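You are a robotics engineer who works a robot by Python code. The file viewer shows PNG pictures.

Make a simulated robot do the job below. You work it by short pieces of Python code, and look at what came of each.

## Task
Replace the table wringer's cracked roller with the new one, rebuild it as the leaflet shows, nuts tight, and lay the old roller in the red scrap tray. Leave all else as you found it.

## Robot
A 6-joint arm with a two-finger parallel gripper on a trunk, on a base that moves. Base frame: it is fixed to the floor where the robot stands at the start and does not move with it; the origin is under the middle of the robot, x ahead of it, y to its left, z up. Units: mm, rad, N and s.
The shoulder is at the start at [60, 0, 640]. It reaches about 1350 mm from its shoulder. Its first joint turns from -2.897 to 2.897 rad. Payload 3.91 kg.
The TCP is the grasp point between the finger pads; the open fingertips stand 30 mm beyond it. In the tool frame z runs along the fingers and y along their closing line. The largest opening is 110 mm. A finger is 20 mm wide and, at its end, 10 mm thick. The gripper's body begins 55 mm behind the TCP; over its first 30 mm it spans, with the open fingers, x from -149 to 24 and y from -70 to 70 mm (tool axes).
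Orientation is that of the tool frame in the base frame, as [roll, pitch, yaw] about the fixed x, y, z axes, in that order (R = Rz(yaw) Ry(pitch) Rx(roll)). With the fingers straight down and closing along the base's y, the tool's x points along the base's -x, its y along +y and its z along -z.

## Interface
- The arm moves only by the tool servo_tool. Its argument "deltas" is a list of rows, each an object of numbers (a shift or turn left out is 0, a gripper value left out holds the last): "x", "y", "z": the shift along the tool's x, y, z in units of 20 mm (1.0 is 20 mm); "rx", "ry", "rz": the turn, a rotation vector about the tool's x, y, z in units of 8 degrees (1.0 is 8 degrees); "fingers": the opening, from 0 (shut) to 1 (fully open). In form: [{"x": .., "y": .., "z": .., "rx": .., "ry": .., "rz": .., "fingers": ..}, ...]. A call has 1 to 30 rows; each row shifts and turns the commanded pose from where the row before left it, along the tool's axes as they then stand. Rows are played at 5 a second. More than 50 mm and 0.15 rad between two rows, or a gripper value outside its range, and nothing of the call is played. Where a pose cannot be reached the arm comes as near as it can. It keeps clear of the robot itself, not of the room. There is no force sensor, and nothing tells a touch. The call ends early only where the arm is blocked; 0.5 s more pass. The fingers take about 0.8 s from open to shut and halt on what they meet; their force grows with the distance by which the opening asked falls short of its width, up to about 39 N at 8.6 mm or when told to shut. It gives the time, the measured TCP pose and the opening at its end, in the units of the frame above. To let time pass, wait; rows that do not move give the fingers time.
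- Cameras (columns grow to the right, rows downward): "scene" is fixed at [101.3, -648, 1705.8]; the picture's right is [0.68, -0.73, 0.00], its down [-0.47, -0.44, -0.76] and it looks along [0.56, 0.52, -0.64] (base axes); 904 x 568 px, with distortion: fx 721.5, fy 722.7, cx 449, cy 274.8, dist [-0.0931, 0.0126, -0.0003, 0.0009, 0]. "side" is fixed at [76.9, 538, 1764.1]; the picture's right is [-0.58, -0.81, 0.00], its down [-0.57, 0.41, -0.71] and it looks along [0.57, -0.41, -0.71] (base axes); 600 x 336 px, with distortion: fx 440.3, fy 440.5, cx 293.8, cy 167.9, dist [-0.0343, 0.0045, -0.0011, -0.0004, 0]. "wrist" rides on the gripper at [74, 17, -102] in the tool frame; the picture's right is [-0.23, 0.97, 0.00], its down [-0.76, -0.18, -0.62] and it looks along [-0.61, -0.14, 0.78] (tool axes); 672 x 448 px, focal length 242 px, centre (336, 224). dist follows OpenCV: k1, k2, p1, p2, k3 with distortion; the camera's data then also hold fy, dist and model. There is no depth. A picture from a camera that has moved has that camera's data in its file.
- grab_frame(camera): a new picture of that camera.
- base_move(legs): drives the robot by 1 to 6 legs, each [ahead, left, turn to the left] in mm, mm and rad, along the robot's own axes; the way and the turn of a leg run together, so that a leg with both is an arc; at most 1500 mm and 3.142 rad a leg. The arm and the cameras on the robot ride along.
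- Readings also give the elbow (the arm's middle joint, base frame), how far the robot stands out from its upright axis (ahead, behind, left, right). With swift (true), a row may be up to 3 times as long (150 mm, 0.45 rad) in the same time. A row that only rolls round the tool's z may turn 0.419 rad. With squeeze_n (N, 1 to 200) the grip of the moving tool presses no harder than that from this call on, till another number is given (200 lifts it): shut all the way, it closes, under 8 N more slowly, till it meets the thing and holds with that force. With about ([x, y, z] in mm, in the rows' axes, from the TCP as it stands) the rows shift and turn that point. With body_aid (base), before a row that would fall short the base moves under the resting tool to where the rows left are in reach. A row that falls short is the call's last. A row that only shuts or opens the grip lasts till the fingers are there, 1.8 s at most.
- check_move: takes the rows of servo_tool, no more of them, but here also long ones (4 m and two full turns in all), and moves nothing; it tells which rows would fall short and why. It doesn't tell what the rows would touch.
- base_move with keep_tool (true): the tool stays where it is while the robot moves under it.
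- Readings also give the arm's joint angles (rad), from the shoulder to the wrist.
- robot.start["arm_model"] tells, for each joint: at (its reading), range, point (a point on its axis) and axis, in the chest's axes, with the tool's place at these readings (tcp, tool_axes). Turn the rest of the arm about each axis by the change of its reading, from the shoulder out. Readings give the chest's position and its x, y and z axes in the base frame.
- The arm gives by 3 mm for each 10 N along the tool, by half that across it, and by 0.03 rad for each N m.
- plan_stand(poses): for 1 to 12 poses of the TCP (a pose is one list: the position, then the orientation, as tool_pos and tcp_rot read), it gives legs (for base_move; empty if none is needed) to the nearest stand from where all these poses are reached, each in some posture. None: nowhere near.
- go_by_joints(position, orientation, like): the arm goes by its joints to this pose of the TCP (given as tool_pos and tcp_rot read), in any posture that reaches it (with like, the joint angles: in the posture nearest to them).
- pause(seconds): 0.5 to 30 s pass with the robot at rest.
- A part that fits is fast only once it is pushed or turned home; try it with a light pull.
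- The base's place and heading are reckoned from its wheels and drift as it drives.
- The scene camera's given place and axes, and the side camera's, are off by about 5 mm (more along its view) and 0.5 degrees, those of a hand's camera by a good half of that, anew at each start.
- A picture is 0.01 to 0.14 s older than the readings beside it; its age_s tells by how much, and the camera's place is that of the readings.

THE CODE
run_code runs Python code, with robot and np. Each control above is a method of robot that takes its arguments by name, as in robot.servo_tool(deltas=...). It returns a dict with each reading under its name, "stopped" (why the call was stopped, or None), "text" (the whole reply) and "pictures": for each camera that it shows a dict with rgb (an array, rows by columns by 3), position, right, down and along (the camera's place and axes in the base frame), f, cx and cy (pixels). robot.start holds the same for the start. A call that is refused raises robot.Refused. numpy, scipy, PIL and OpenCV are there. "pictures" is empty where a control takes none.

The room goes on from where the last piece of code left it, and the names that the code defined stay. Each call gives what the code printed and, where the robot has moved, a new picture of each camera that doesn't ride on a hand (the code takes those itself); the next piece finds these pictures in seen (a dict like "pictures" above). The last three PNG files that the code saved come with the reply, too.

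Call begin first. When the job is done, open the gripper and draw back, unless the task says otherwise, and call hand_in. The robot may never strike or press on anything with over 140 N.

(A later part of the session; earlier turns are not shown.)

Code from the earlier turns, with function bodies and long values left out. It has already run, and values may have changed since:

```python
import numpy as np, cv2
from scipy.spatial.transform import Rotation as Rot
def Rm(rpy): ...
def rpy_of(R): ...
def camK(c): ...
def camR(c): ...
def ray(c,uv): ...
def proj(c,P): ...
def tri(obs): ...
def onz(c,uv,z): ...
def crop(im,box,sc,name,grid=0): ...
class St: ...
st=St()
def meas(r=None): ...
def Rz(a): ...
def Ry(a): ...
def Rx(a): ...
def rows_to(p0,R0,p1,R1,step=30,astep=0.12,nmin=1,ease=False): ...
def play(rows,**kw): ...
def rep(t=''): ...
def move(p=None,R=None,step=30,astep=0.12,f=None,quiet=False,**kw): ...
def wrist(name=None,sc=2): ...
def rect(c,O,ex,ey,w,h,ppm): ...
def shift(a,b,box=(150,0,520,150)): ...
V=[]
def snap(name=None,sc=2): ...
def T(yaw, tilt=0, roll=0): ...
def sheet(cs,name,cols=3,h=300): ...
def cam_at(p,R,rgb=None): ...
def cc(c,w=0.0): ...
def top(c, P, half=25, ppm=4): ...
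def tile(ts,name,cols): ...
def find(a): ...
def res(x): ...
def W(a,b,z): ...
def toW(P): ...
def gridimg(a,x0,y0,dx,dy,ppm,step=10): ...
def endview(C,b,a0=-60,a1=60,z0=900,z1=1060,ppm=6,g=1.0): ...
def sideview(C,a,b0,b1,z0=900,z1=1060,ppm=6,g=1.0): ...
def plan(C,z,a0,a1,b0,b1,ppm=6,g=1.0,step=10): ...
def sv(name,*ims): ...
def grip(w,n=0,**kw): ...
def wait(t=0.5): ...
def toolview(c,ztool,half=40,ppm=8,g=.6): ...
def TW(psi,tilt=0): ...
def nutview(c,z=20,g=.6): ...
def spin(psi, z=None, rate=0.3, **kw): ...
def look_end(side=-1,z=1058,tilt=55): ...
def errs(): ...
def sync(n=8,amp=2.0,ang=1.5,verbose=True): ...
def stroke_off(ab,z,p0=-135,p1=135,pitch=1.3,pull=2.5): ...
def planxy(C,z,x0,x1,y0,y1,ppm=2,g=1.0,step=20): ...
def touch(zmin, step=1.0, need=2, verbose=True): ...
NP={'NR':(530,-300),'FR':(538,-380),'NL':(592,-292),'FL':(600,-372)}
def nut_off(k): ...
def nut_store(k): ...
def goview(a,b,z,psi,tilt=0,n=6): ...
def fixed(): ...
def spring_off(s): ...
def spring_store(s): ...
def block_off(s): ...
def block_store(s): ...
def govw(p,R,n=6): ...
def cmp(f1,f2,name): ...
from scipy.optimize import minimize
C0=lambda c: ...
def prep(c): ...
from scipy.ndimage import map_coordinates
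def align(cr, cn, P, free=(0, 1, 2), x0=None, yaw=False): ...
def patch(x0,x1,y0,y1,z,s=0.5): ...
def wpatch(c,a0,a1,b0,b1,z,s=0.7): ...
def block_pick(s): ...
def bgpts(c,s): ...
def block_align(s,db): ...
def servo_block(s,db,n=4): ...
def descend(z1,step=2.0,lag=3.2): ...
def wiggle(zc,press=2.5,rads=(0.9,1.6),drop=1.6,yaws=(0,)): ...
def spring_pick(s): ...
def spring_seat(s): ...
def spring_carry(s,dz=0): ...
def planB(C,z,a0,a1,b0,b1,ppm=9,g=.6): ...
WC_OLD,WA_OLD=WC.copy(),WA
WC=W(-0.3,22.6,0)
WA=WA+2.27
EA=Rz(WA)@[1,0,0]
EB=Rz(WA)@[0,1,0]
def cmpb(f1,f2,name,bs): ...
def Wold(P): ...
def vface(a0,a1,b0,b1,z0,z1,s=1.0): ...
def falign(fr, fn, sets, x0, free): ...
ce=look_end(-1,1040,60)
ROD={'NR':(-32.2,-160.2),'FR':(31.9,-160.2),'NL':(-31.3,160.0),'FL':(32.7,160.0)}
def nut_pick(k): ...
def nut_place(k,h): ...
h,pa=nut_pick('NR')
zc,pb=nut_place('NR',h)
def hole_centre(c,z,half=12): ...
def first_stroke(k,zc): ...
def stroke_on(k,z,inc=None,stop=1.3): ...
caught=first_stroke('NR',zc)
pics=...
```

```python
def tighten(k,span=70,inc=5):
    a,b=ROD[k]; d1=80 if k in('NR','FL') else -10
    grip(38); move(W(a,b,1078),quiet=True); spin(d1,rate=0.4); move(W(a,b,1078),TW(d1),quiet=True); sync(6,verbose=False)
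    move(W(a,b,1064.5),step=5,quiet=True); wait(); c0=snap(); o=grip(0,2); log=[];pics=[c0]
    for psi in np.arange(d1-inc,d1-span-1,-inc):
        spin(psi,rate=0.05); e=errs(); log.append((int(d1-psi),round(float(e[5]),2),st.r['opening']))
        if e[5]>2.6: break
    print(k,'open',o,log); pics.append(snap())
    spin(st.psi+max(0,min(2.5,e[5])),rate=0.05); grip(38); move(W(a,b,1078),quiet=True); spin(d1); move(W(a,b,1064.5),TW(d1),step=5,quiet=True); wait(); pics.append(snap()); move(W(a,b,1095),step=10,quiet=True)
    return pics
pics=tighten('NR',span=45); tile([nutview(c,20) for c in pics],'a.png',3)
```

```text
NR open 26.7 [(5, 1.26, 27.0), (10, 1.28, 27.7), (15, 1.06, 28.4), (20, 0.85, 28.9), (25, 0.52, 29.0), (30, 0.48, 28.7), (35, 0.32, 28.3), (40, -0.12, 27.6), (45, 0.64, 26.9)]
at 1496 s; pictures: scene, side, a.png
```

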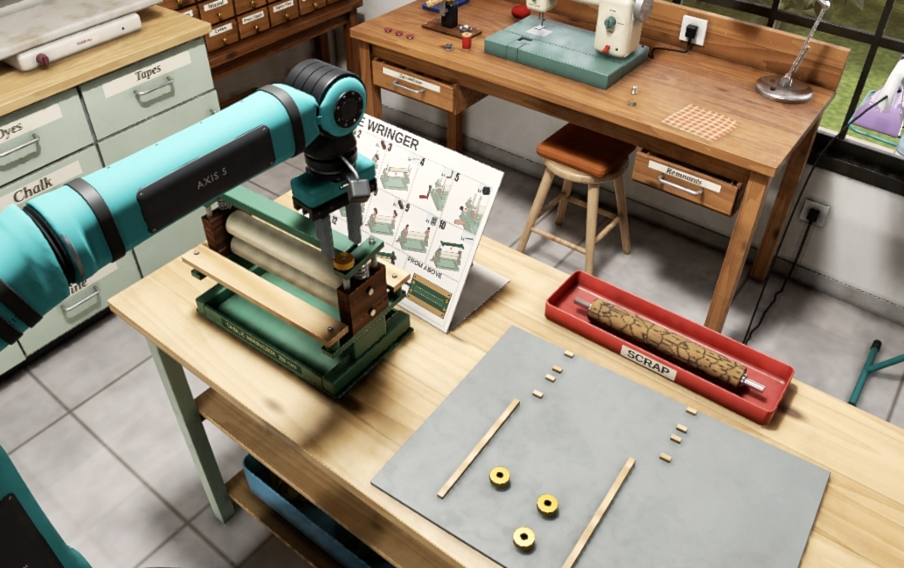

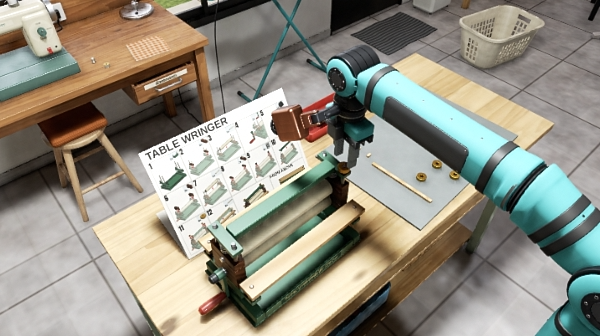

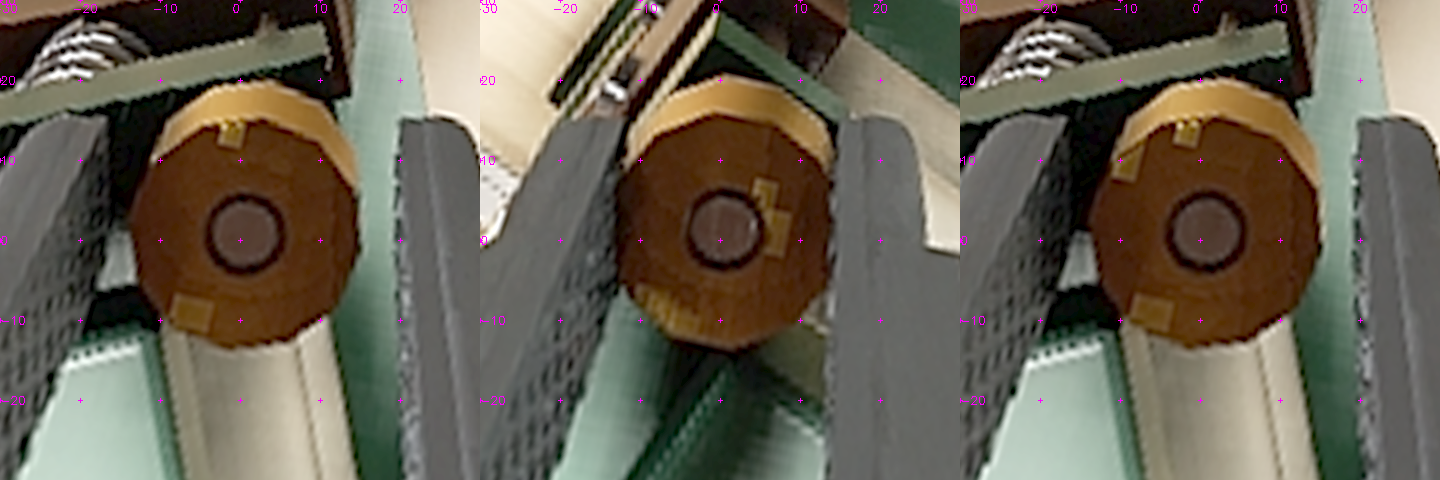

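```python
def nut_on(k):
    h,pa=nut_pick(k)
    h=hole_centre(pa[0],24.5)[0]; h[0]=np.clip(h[0],-1,1)
    zc,pb=nut_place(k,h); pics=pa+pb
    tile([nutview(c,24.5) for c in pics],'a.png',2)
    if zc>1078: print('not entered'); return False
    if not first_stroke(k,zc): print('thread not caught'); return False
    for i in range(4): c,log=stroke_on(k,max(1071.3,1074-i))
    pics=[]
    for i in range(3):
        c,log=stroke_on(k,1071.0,inc=30,stop=1.0); pics+=[c,snap()]
        if log[-1][0]<270 or log[-1][1]>1.0 or log[-1][2]>27.8: break
    pics=pics[-2:]
    p2=tighten(k,span=45)
    tile([nutview(c,24.5) for c in pics]+[nutview(c,20) for c in p2],'b.png',3); return True
print(nut_on('FL'))
```

```text
sync [ 0.51  0.85 -0.42 -0.06  0.18  0.1 ] sd [0.76 0.75 0.66 0.11 0.1  0.07]
on mat [ 0.15 -0.47] 0.96
grip 26.9
in hand [0.07 0.37] 0.51
sync [-0.51 -0.56  2.28  0.08 -0.05 -0.06] sd [0.57 0.67 0.83 0.12 0.14 0.18]
touch True [(1087.0, 1087.2), (1086.0, 1086.8), (1085.0, 1085.9), (1084.0, 1084.2), (1083.0, 1083.8), (1082.0, 1081.7), (1081.0, 1081.9), (1080.0, 1079.3), (1079.0, 1078.1), (1078.0, 1077.6), (1077.0, 1076.0), (1076.0, 1076.6), (1075.0, 1076.7), (1074.0, 1076.7), (1073.0, 1076.6)]
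contact at 1076.6 [ 0.56  1.09  3.6  -0.08  0.07  0.24]
turned; z 1076.6 1075.5 [-0.04 -0.01  0.9  -0.2  -0.18 -0.03] 26.9
pull: rise 0.0
stroke z 1074 e0 [ 1.71  0.21 -0.6   0.   -0.23  0.07] open 27.1 hole [0.5  0.13] [(270, 0.6, 27.1)] z err 0.2
stroke z 1073 e0 [-0.49  0.21  0.9  -0.1  -0.04 -0.16] open 27.3 hole [0.33 0.27] [(270, 0.54, 27.1)] z err 0.6
stroke z 1072 e0 [ 0.01 -0.59  0.9  -0.19  0.55 -0.1 ] open 26.9 hole [1.07 0.01] [(270, 0.66, 27.0)] z err 0.7
stroke z 1071.3 e0 [-0.89 -1.59  1.    0.18  0.21  0.24] open 27.0 hole [1.33 0.3 ] [(270, 0.83, 27.7)] z err 0.7
stroke z 1071.0 e0 [ 1.11  0.21 -0.9  -0.    0.23 -0.27] open 27.5 hole [1.9  0.05] [(30, 1.25, 28.5)] z err 1.1
FL open 28.6 [(5, 0.29, 28.4), (10, 0.13, 27.9), (15, 0.43, 27.2), (20, 1.14, 26.9), (25, 1.32, 27.2), (30, 1.11, 27.7), (35, 0.67, 28.2), (40, 0.91, 28.5), (45, 0.64, 28.9)]
True
at 1633 s; pictures: scene, side, a.png, b.png
```

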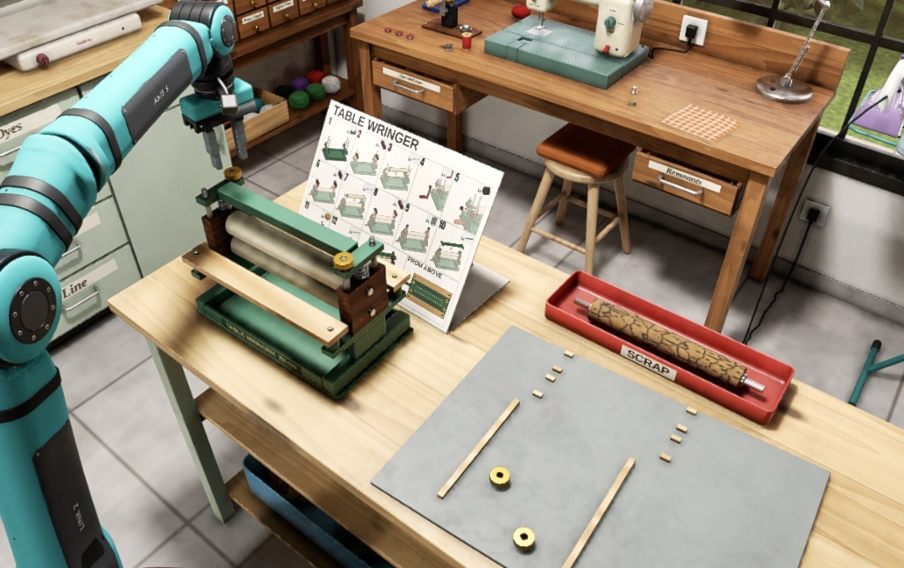

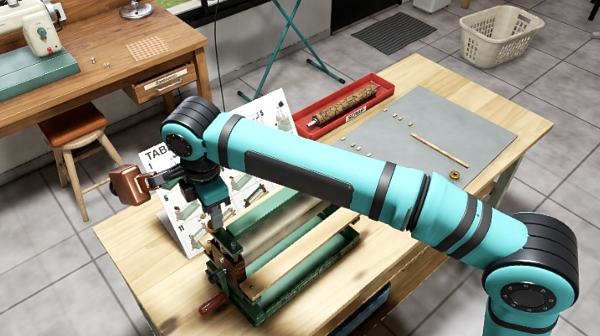

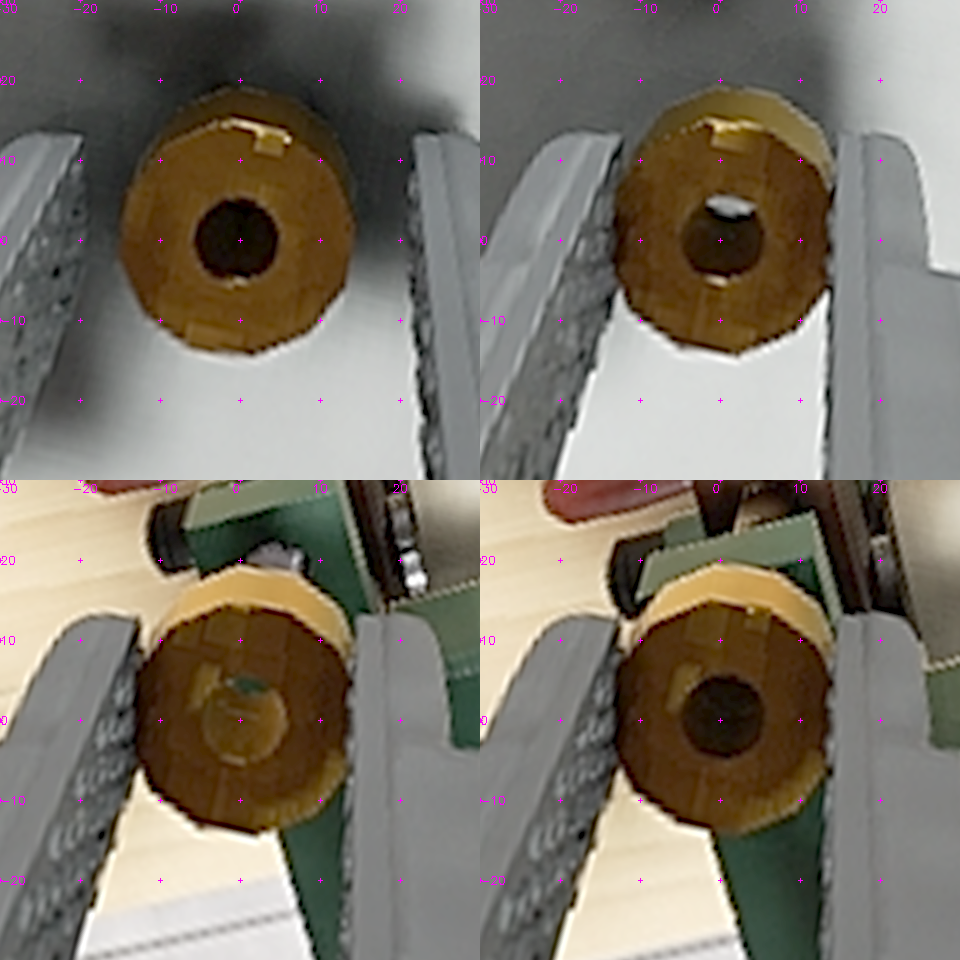

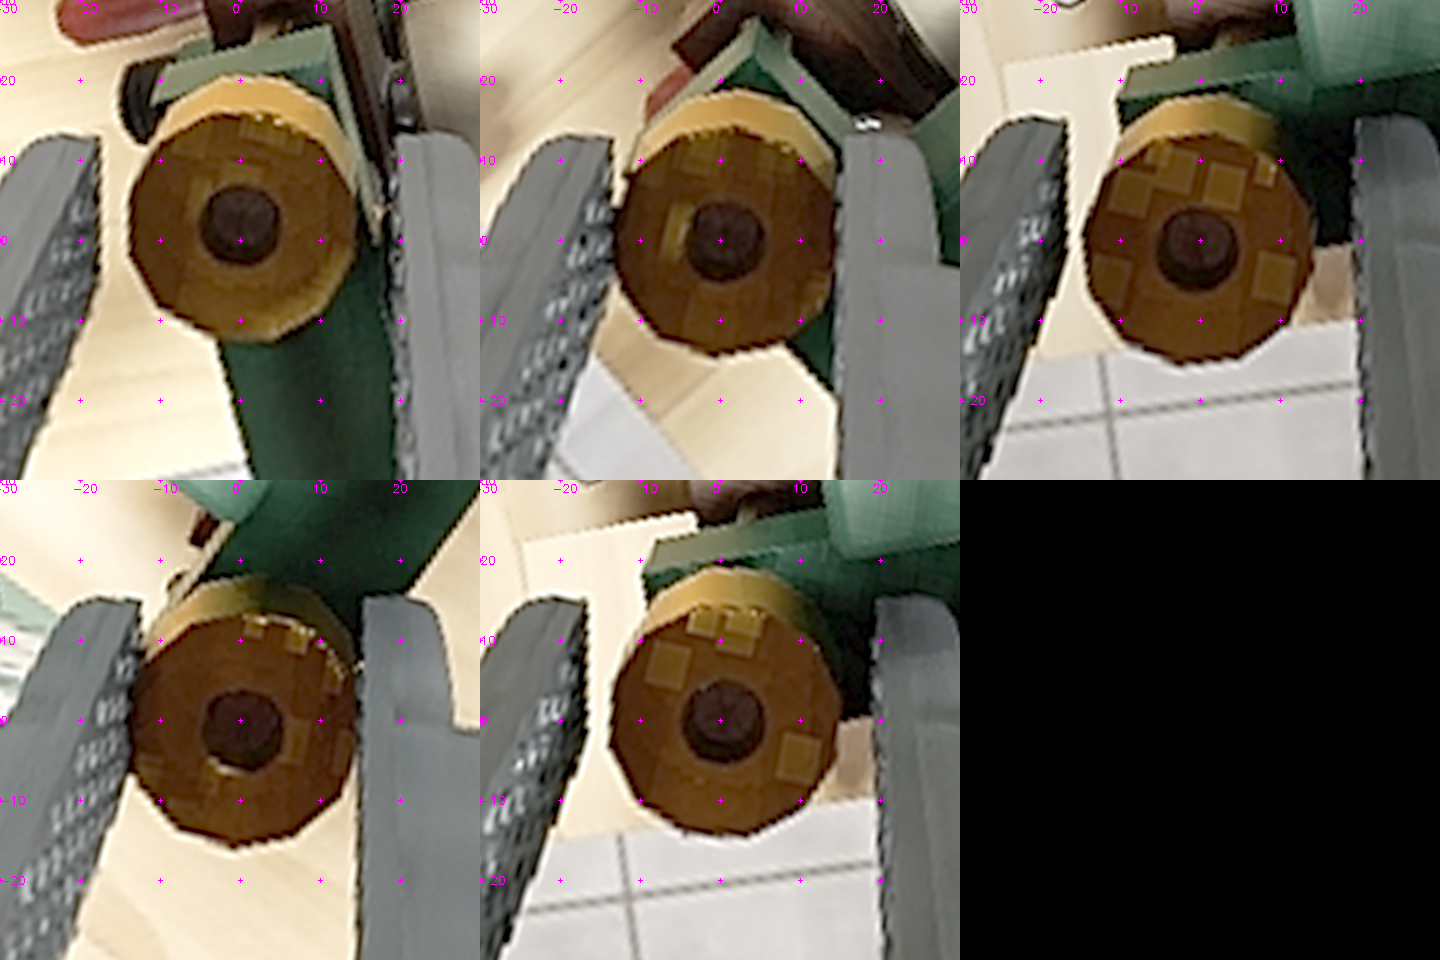

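```python
move([st.p[0],st.p[1],1135],f=104,quiet=True); move(W(0,180,1135),TW(0),quiet=True); move(W(0,180,1135),TW(-90),quiet=True); sync(6)
print(robot.check_move(deltas=rows_to(st.p,st.R,W(0,215,1050),TW(-90,57)))['text'])
cl=look_end(1,1050,57)
move(W(0,0,1135),TW(0),quiet=True); move(W(0,-180,1135),TW(90),quiet=True); sync(6)
cr=look_end(-1,1050,57)
sv('a.png',endview(cc(cr,.3),-160,-55,55,z0=980,z1=1055,ppm=12,g=.55)); sv('b.png',endview(cc(cl,.3),160,-55,55,z0=980,z1=1055,ppm=12,g=.55))
```

```text
sync [-0.12 -0.05  0.3  -0.23 -0.01 -0.17] sd [0.5  0.78 0.34 0.11 0.08 0.19]
would fall short: row 9 (row 9: joint 5 at its end (1 is at the shoulder); short by 10.0 mm and 0.122 rad; no clear posture reaches the last pose from here; it does with the base 0.0 mm ahead and 100.0 to the left; it does with the tool turned by [0.262, 0.035, 0.0] rad about the base axes; with body_aid the robot looks for a place from which the rows are in reach)
 t 1657.2 pos [ 582.5  402.  1077. ] rpy [3.133, 0.804, 1.694] open 104.4 err [-0.81  2.02 27.  ] aerr [10.89  1.04  0.42] j [-0.831, 0.248, 0.0, 1.372, -0.658, 2.009, 2.138]
sync [  3.32  -6.98 -47.15  10.72   0.89   0.51] sd [0.56 0.49 0.86 0.18 0.09 0.2 ]
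 t 1683.4 pos [ 636.   -27.2 1050.4] rpy [-3.138, 0.997, -1.451] open 104.4 err [ 0.12 -0.41  0.4 ] aerr [ 0.14 -0.1  -0.33] j [0.321, 0.054, 0.0, 1.721, 0.899, 1.808, -1.995]
at 1689 s; pictures: scene, side, a.png, b.png
```

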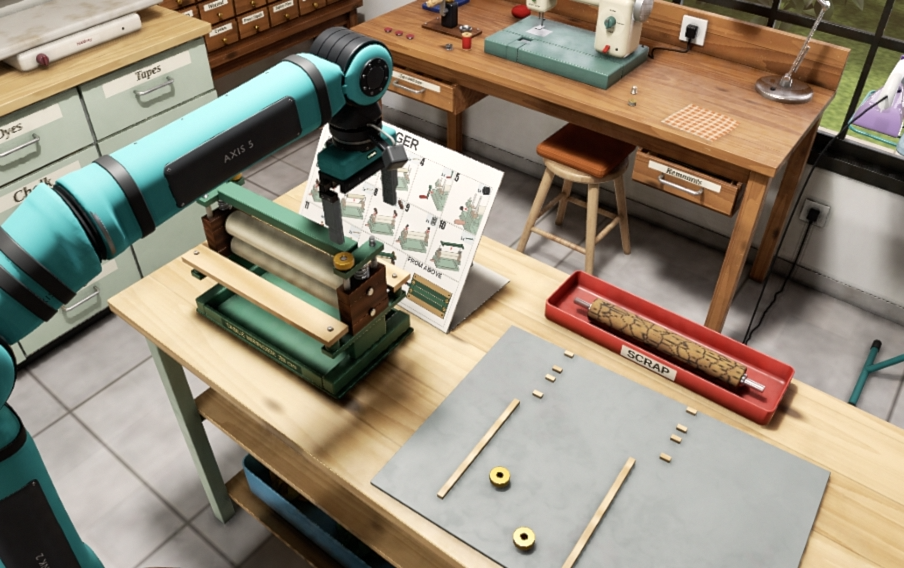

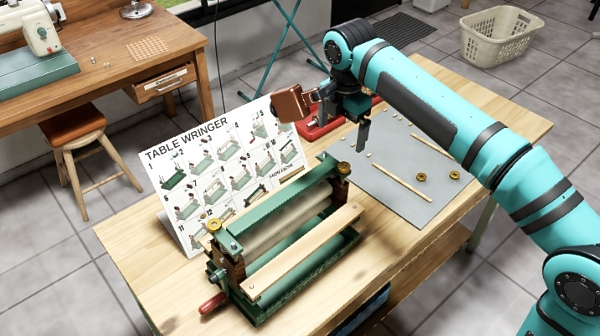

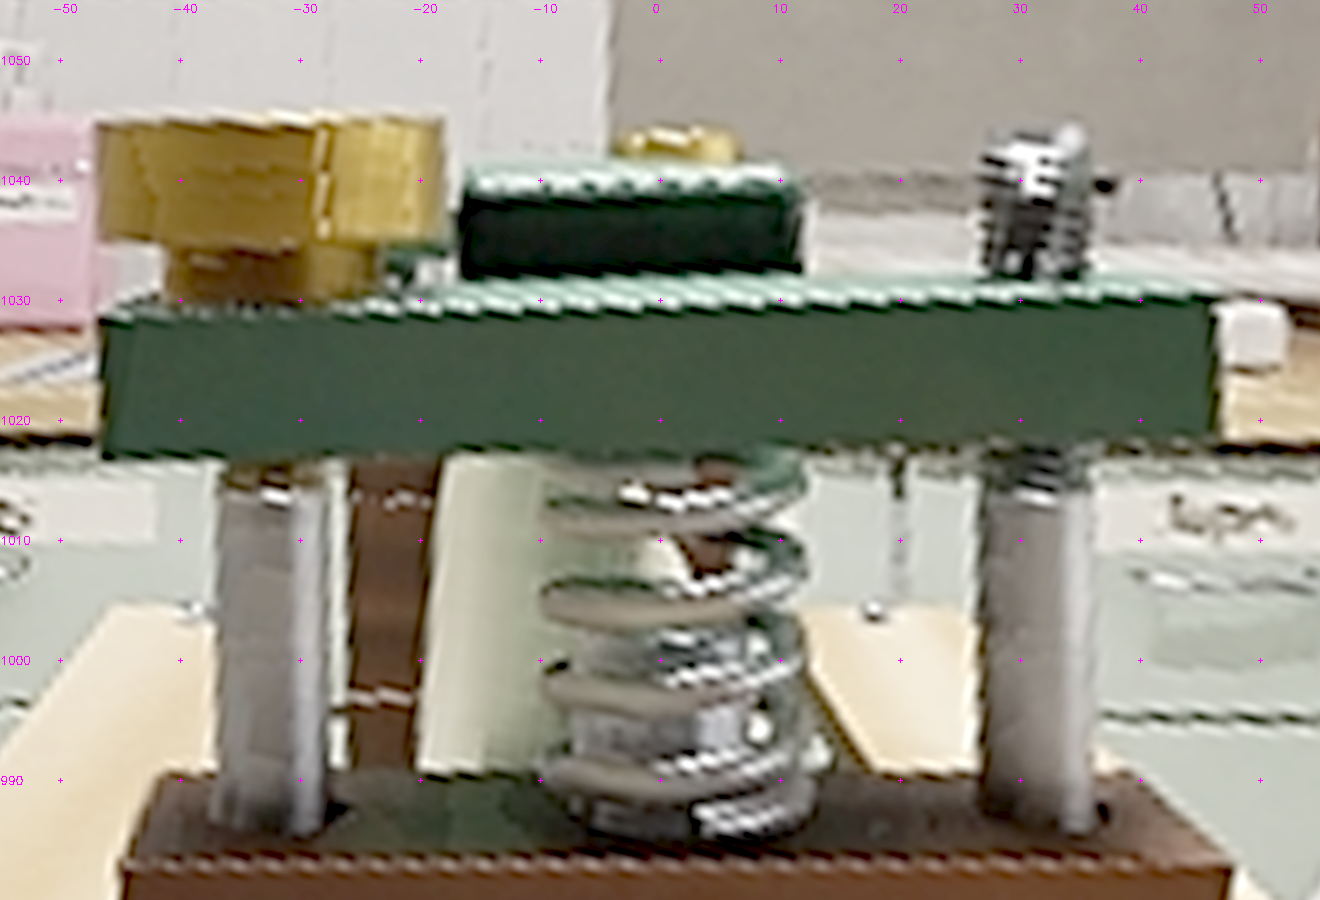

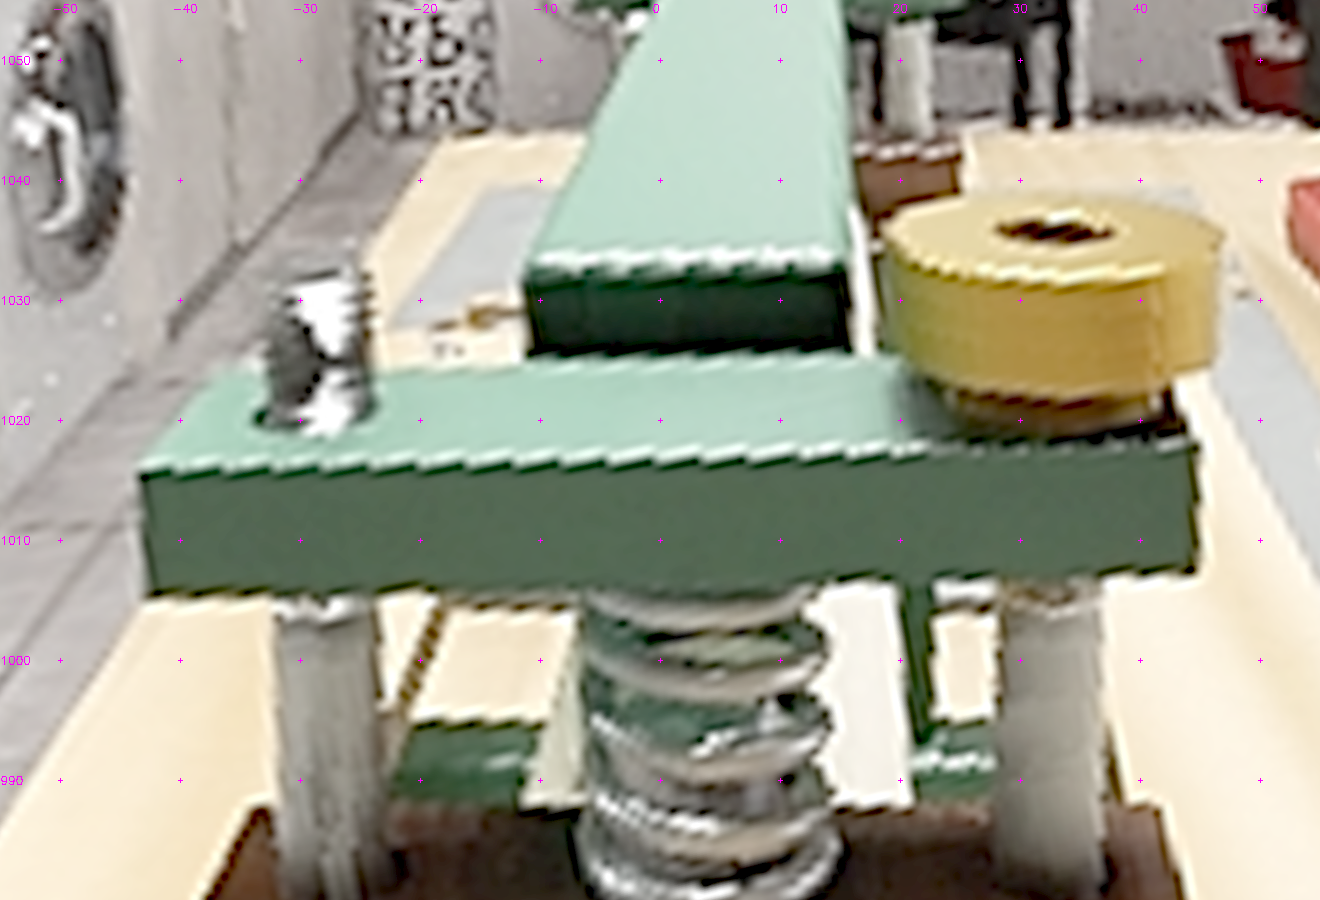

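```python
def play(rows,**kw):
    for i in range(0,len(rows),30):
        r=robot.servo_tool(deltas=rows[i:i+30],**kw); st.r=r
        if r['stopped'] or 'short' in r['text']:
            st.p,st.R=meas(); raise RuntimeError('stopped or short: '+r['text'])
    e=errs()
    if np.linalg.norm(e[:3])>12 or np.linalg.norm(e[3:])>4: raise RuntimeError('large pose error %s'%e)
    return True
a,b=ROD['NR']
move(W(a,b,1110),TW(90),f=38,quiet=True); st.psi=90; spin(15); move(W(a,b,1085),TW(15),quiet=True); sync(10)
move(W(a,b,1064.5),step=5,quiet=True); wait(); pics=[snap()]; print(grip(0,2)); log=[]
for psi in (25,35,50,75):
    spin(psi,rate=0.06); log.append((psi,errs()[5].round(2),st.r['opening']))
print(log); grip(38); move(W(a,b,1071.3),quiet=True); spin(-60); print(grip(0,1)); spin(135,rate=0.2); print(errs(),st.r['opening']); grip(38)
move(W(a,b,1078),quiet=True); spin(15); move(W(a,b,1064.5),TW(15),step=5,quiet=True); wait(); pics.append(snap()); move(W(a,b,1110),step=10,quiet=True)
orig=[c for c in V if abs(c['cp'][2]-1064.5)<.01 and c['open']>35][:4]
tile([nutview(c,20,.45) for c in pics+orig],'a.png',3)
```

```text
sync [ 0.13  1.13 -0.58  0.1   0.12 -0.05] sd [0.74 0.62 0.86 0.18 0.08 0.17]
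28.8
[(25, np.float64(-0.13), 28.9), (35, np.float64(-0.05), 27.9), (50, np.float64(-1.13), 27.4), (75, np.float64(0.23), 28.7)]
28.7
[-0.72  1.14 -0.6   0.06  0.02  0.16] 27.3
at 1738 s; pictures: scene, side, a.png
```

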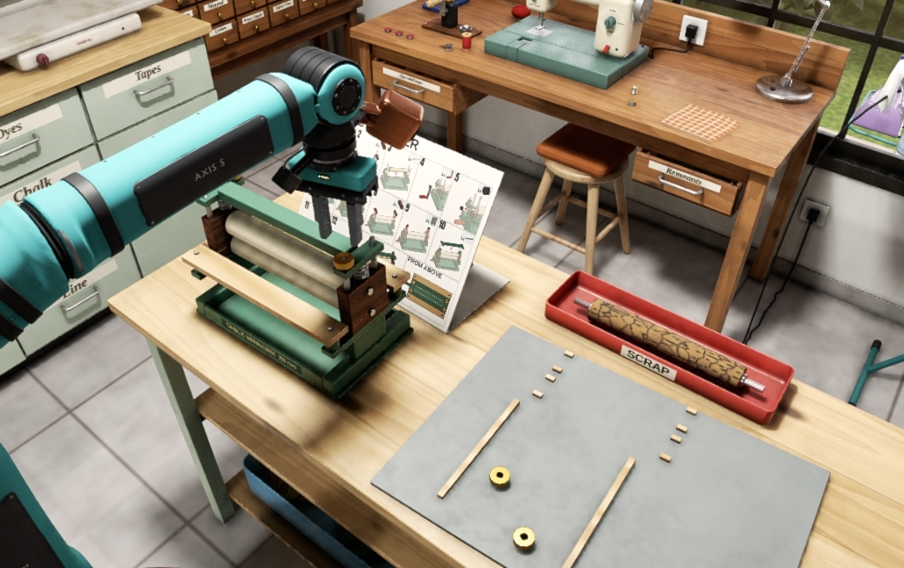

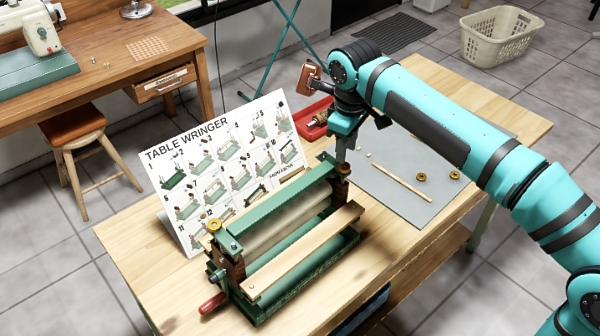

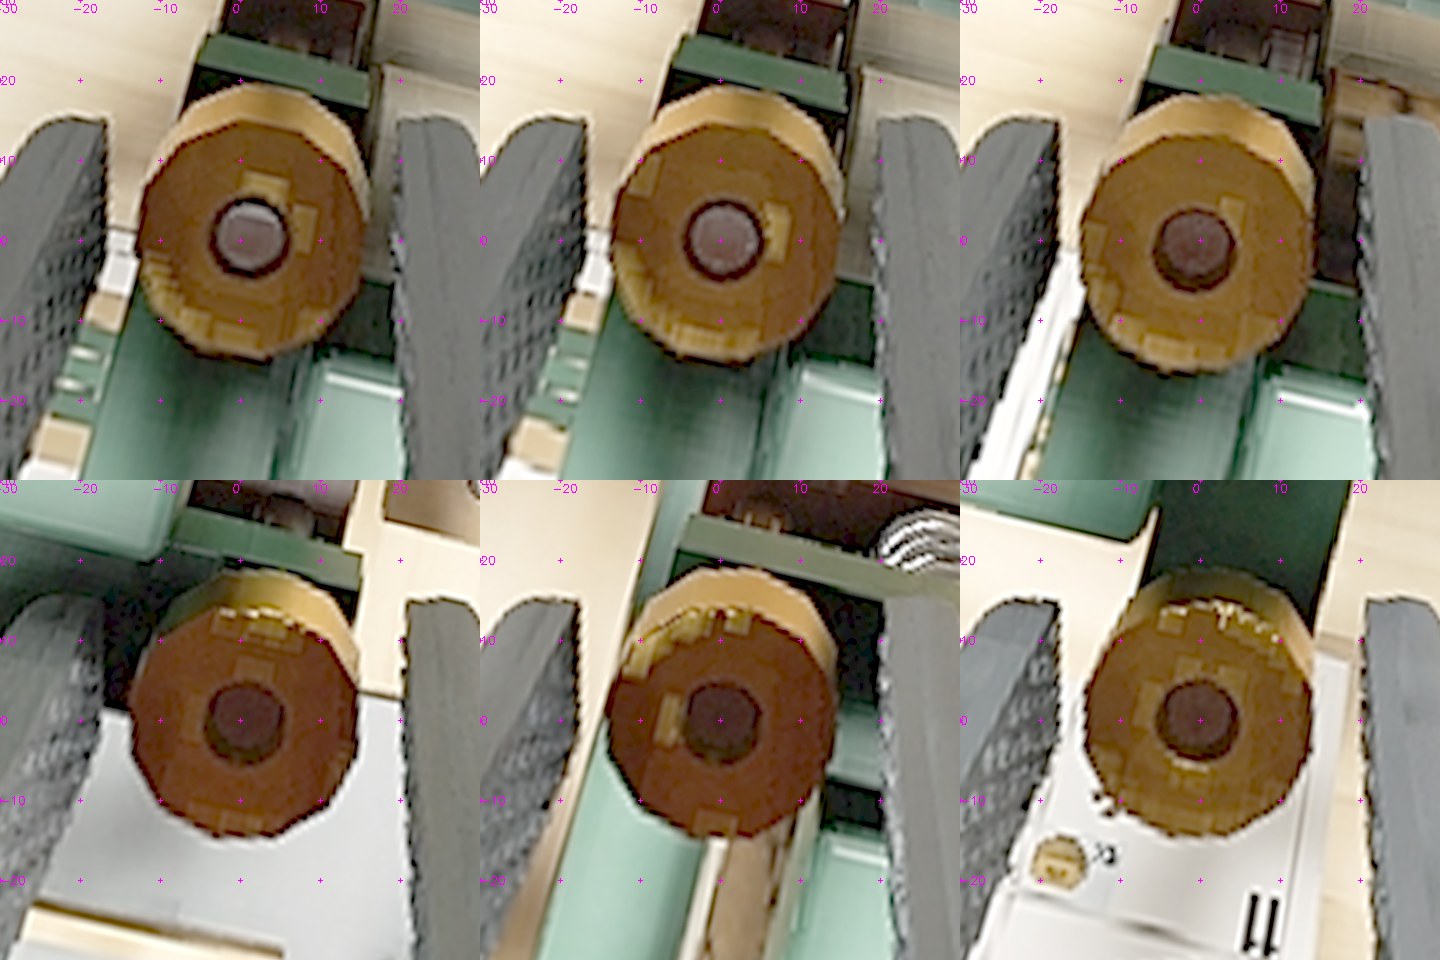

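```python
def loosen(k,span=70,inc=5,z=1063.5,rate=0.05):
    a,b=ROD[k]; d0=5 if k in('NR','FL') else -80
    move([st.p[0],st.p[1],1110],quiet=True,f=38); move(W(a,b,1110),TW(d0),quiet=True); st.psi=d0; move(W(a,b,1080),quiet=True); sync(8,verbose=False)
    move(W(a,b,z),step=5,quiet=True); wait(); pics=[snap()]; o=grip(0,2); log=[]
    for psi in np.arange(d0+inc,d0+span+1,inc):
        spin(psi,rate=rate); e=errs(); log.append((int(psi-d0),round(float(e[5]),2),st.r['opening']))
    print(k,'open',o,log); pics.append(snap()); grip(38); return pics
pics=loosen('FL'); tile([nutview(c,20,.45) for c in pics],'a.png',2)
```

```text
FL open 27.7 [(5, -0.72, 26.8), (10, -1.25, 26.9), (15, -1.15, 26.9), (20, -0.88, 26.9), (25, -1.29, 26.9), (30, -0.96, 26.9), (35, -0.98, 26.9), (40, -0.94, 26.9), (45, -0.78, 26.9), (50, -1.03, 26.9), (55, -1.1, 26.9), (60, -0.94, 26.9), (65, -1.01, 26.9), (70, -0.57, 26.9)]
at 1773 s; pictures: scene, side, a.png
```

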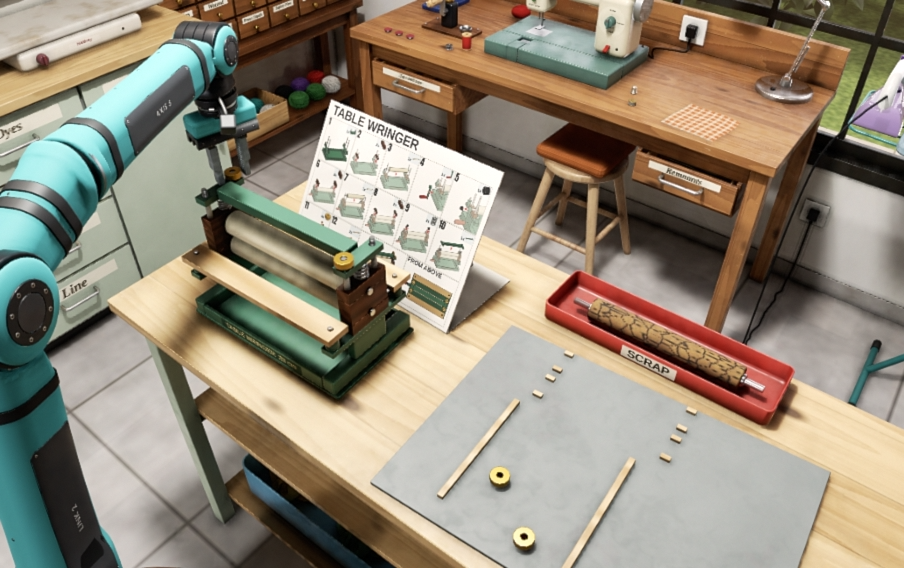

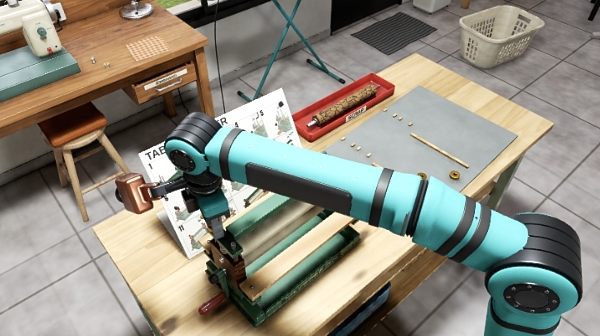

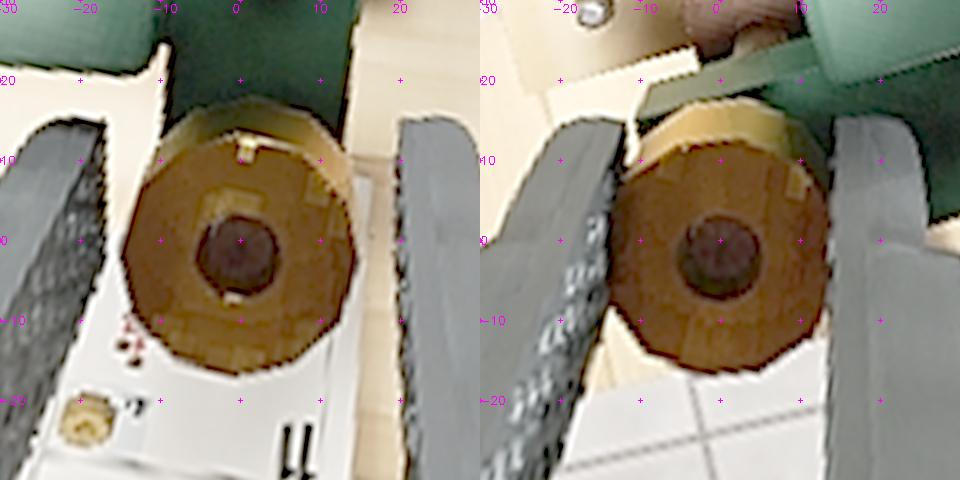

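```python
def back(k,z=1071.0,inc=30,span=270):
    a,b=ROD[k]; p0=-135 if b<0 else -105
    grip(38); move(W(a,b,1078),quiet=True); spin(p0,rate=0.4); move(W(a,b,1078),TW(p0),quiet=True); sync(6,verbose=False); move(W(a,b,z),quiet=True); o=grip(0,1); log=[]
    for psi in np.arange(p0+inc,p0+span+1,inc):
        spin(psi,rate=0.1); e=errs(); log.append((int(psi-p0),round(float(e[5]),2),st.r['opening']))
    print(k,'back: open',o,log,'z err',e[2].round(1)); c=snap(); grip(38); return c
c=back('FL')
pics=loosen('NR'); tile([nutview(c,24.5,.45)]+[nutview(c,20,.45) for c in pics],'a.png',3)
```

```text
FL back: open 27.3 [(30, -0.87, 27.3), (60, -0.62, 27.0), (90, -0.71, 27.0), (120, -0.39, 27.0), (150, -0.82, 27.0), (180, -0.23, 27.0), (210, -0.55, 27.0), (240, -0.81, 27.0), (270, -0.33, 27.0)] z err 0.8
NR open 26.9 [(5, -1.35, 26.9), (10, -1.48, 27.8), (15, -1.26, 28.1), (20, -1.16, 28.4), (25, -0.95, 28.9), (30, -0.56, 28.9), (35, -0.23, 28.6), (40, -0.19, 28.2), (45, 0.08, 27.6), (50, -0.45, 26.9), (55, -1.33, 27.0), (60, -1.23, 27.7), (65, -1.19, 28.4), (70, -0.86, 28.8)]
at 1823 s; pictures: scene, side, a.png
```

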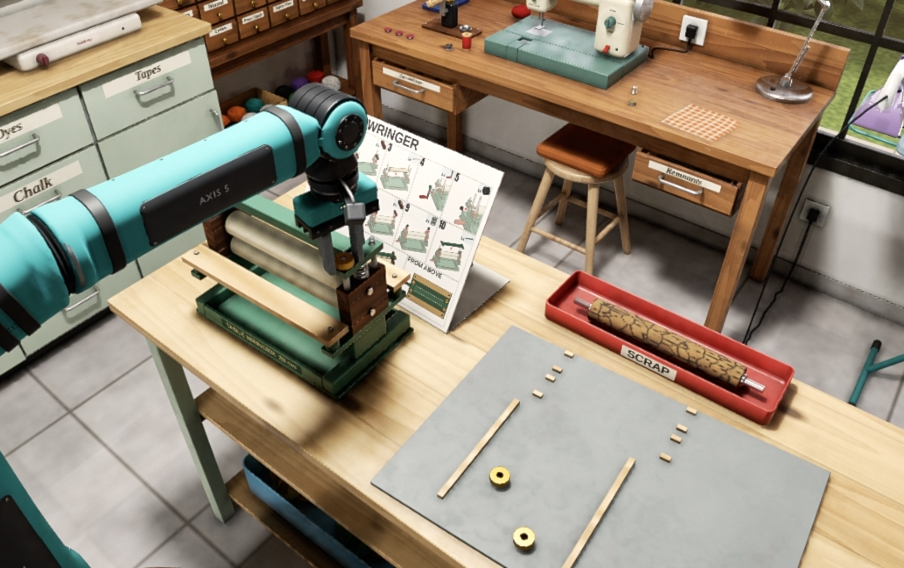

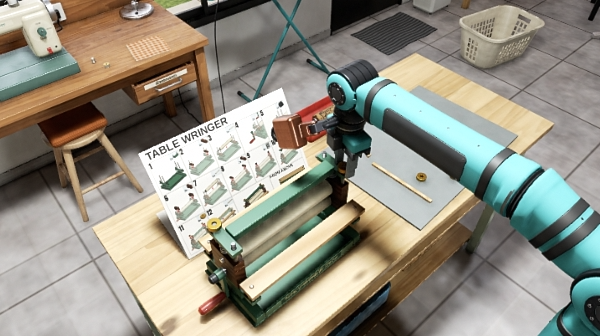

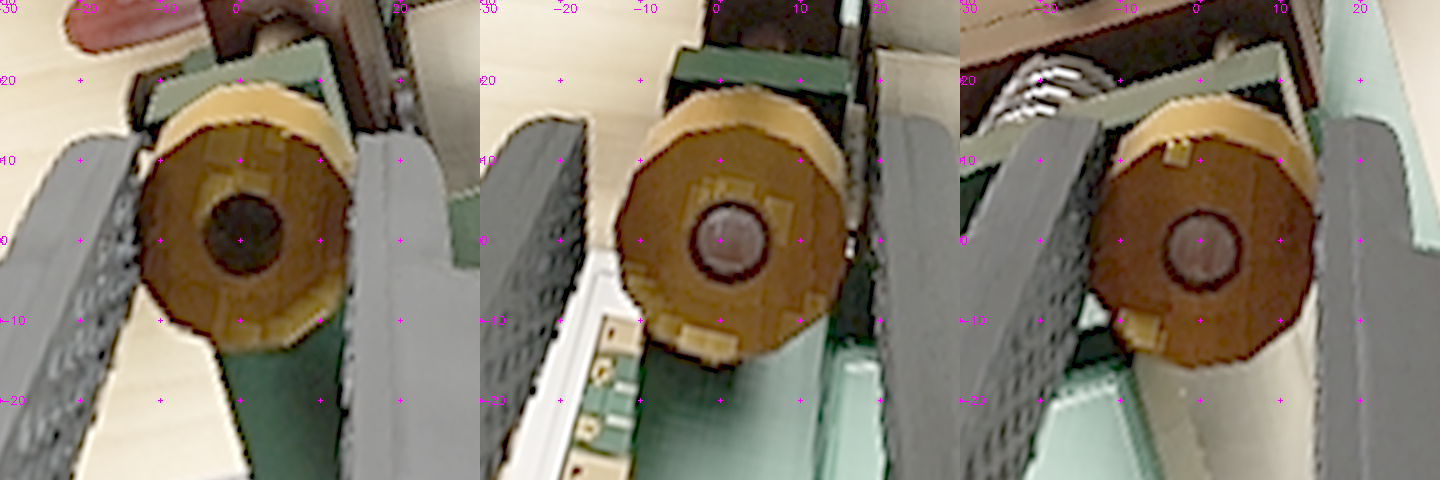

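```python
def front(b,z=1050,tilt=50,a=-95):
    move([st.p[0],st.p[1],1135],quiet=True,f=104); move(W(a,b,1135),TW(0,25),quiet=True)
    t=robot.check_move(deltas=rows_to(st.p,st.R,W(a,b,z),TW(0,tilt)))['text']; print(t)
    if 'every row' not in t: return None
    move(W(a,b,z),TW(0,tilt),step=20,quiet=True); wait(); c=snap(); rep(); move(W(a,b,1135),TW(0,25),quiet=True); st.psi=0; return c
move([st.p[0],st.p[1],1100],step=8,quiet=True)
cl=front(150,1060,50); cr=front(-170,1060,50)
sv('a.png',sideview(cc(cl,.3),-32,120,200,z0=975,z1=1060,ppm=9,g=.55),sideview(cc(cr,.3),-32,-200,-120,z0=975,z1=1060,ppm=9,g=.55))
```

```text
every row is in reach
 t 1830.2 pos [ 497.6  323.  1057.6] rpy [-3.138, 0.876, -3.019] open 103.8 err [ 0.63 -0.86 -2.4 ] aerr [-0.11 -0.21 -0.16] j [-0.829, -0.309, 0.0, 2.014, -0.735, 0.845, 1.04]
every row is in reach
 t 1836.8 pos [ 535.2    6.6 1059.2] rpy [-3.132, 0.874, -3.01] open 103.8 err [-0.89  0.34 -0.8 ] aerr [-0.34 -0.12  0.1 ] j [0.038, -0.476, 0.0, 2.124, 0.204, 0.635, -0.276]
at 1838 s; pictures: scene, side, a.png
```

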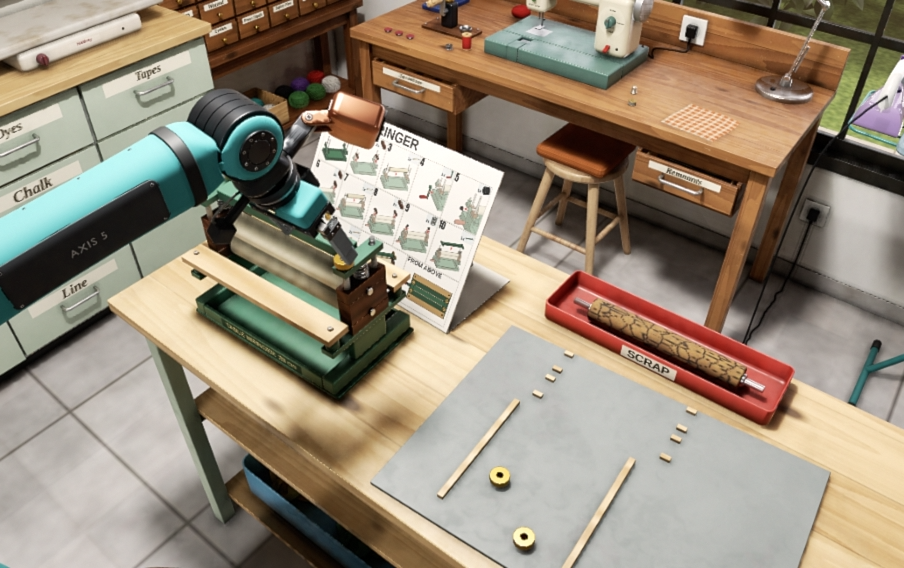

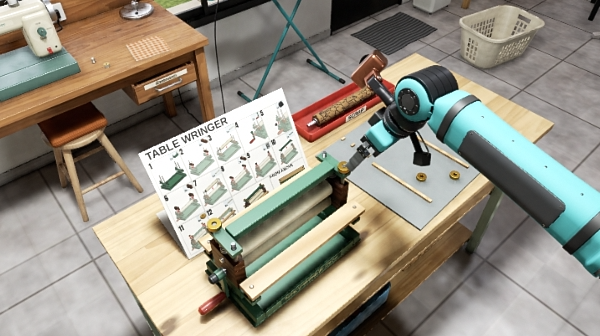

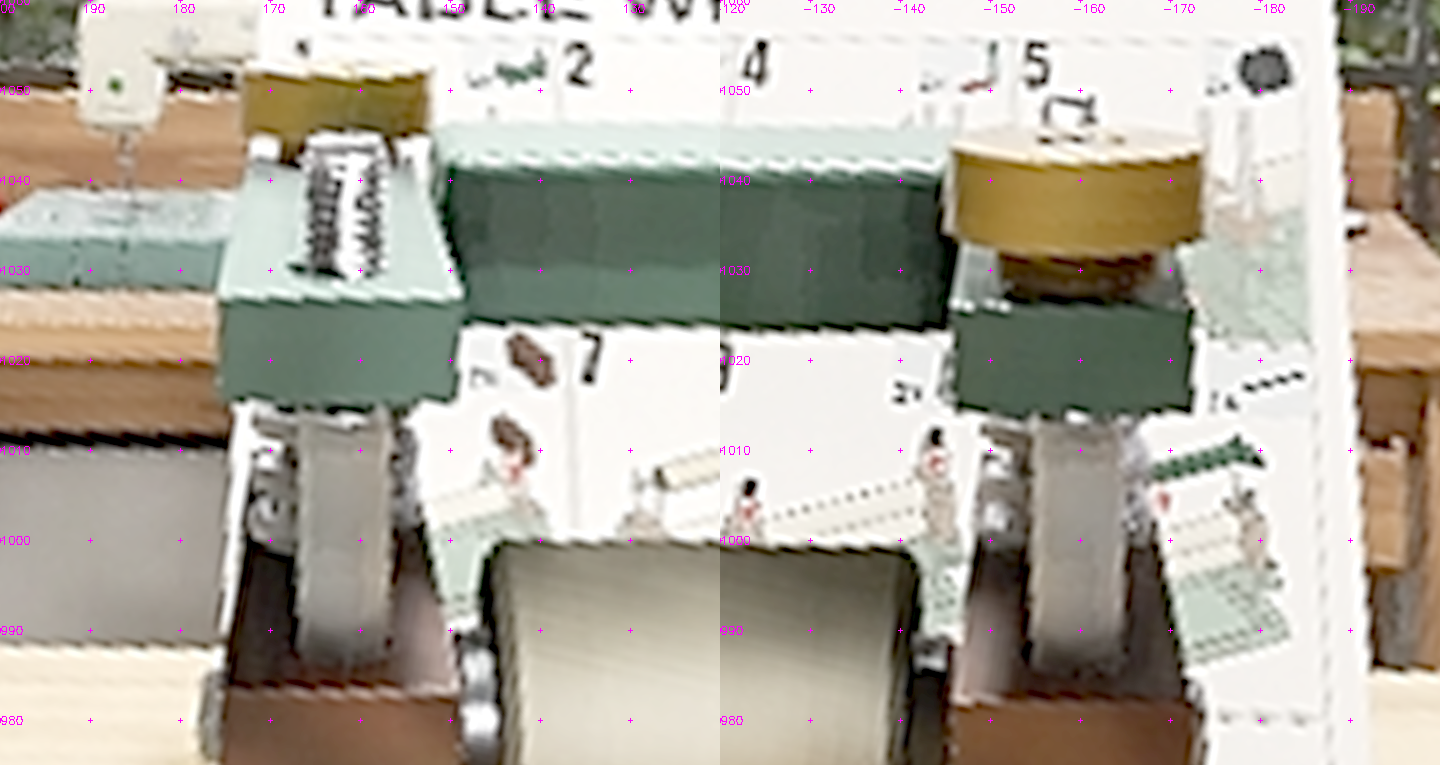

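```python
move(W(0,-170,1140),TW(45),quiet=True); move(W(0,-180,1135),TW(90),quiet=True); sync(6)
cr2=look_end(-1,1040,60)
c_orig=[c for c in V if abs(c['cp'][2]-1060)<.01 and c['cR'][2,2]>-.7][0]
def with_old(fn):
    global WC,WA,EA,EB
    keep=(WC,WA,EA,EB); WC,WA=WC_OLD,WA_OLD; EA=Rz(WA)@[1,0,0];EB=Rz(WA)@[0,1,0]
    try: return fn()
    finally: WC,WA,EA,EB=keep
for nm,b in (('a.png',-172.5),('b.png',-160)):
    kw=dict(a0=-50,a1=50,z0=910,z1=1055,ppm=7,g=.55)
    sv(nm,with_old(lambda: endview(cc(c_orig,.3),b,**kw)),endview(cc(ce,.3),b,**kw),endview(cc(cr2,.3),b,**kw))
```

```text
sync [ 0.93 -0.25 -0.15 -0.04 -0.08  0.08] sd [0.61 0.55 0.64 0.07 0.1  0.22]
 t 1849.9 pos [ 637.   -26.4 1041.4] rpy [3.141, 1.047, -1.451] open 103.8 err [1.12 0.39 1.4 ] aerr [-0.01  0.02 -0.13] j [0.328, 0.066, 0.0, 1.738, 0.935, 1.822, -2.014]
at 1853 s; pictures: scene, side
```

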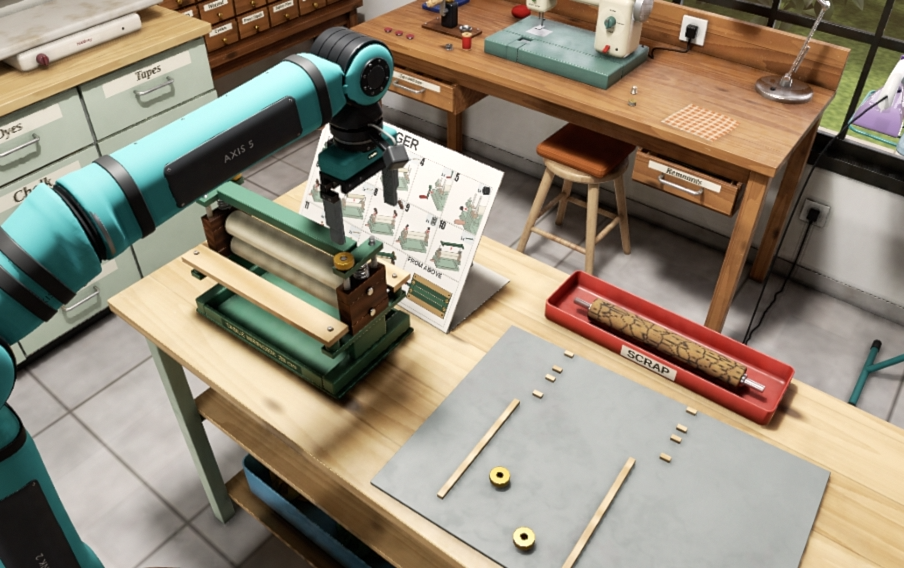

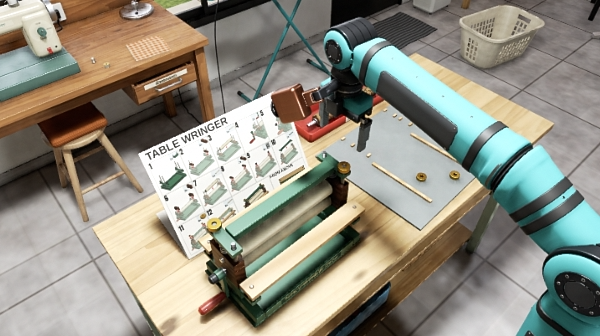

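```python
for nm,b in (('a.png',-172.5),('b.png',-160)):
    kw=dict(a0=-50,a1=0,z0=950,z1=1055,ppm=10,g=.55)
    sv(nm,with_old(lambda: endview(cc(c_orig,.3),b,**kw)),endview(cc(ce,.3),b,**kw),endview(cc(cr2,.3),b,**kw))
sv('c.png',endview(cc(cr2,.3),-172.5,-55,55,z0=955,z1=1055,ppm=11,g=.55))
```

```text
at 1853 s; pictures: a.png, b.png, c.png
```

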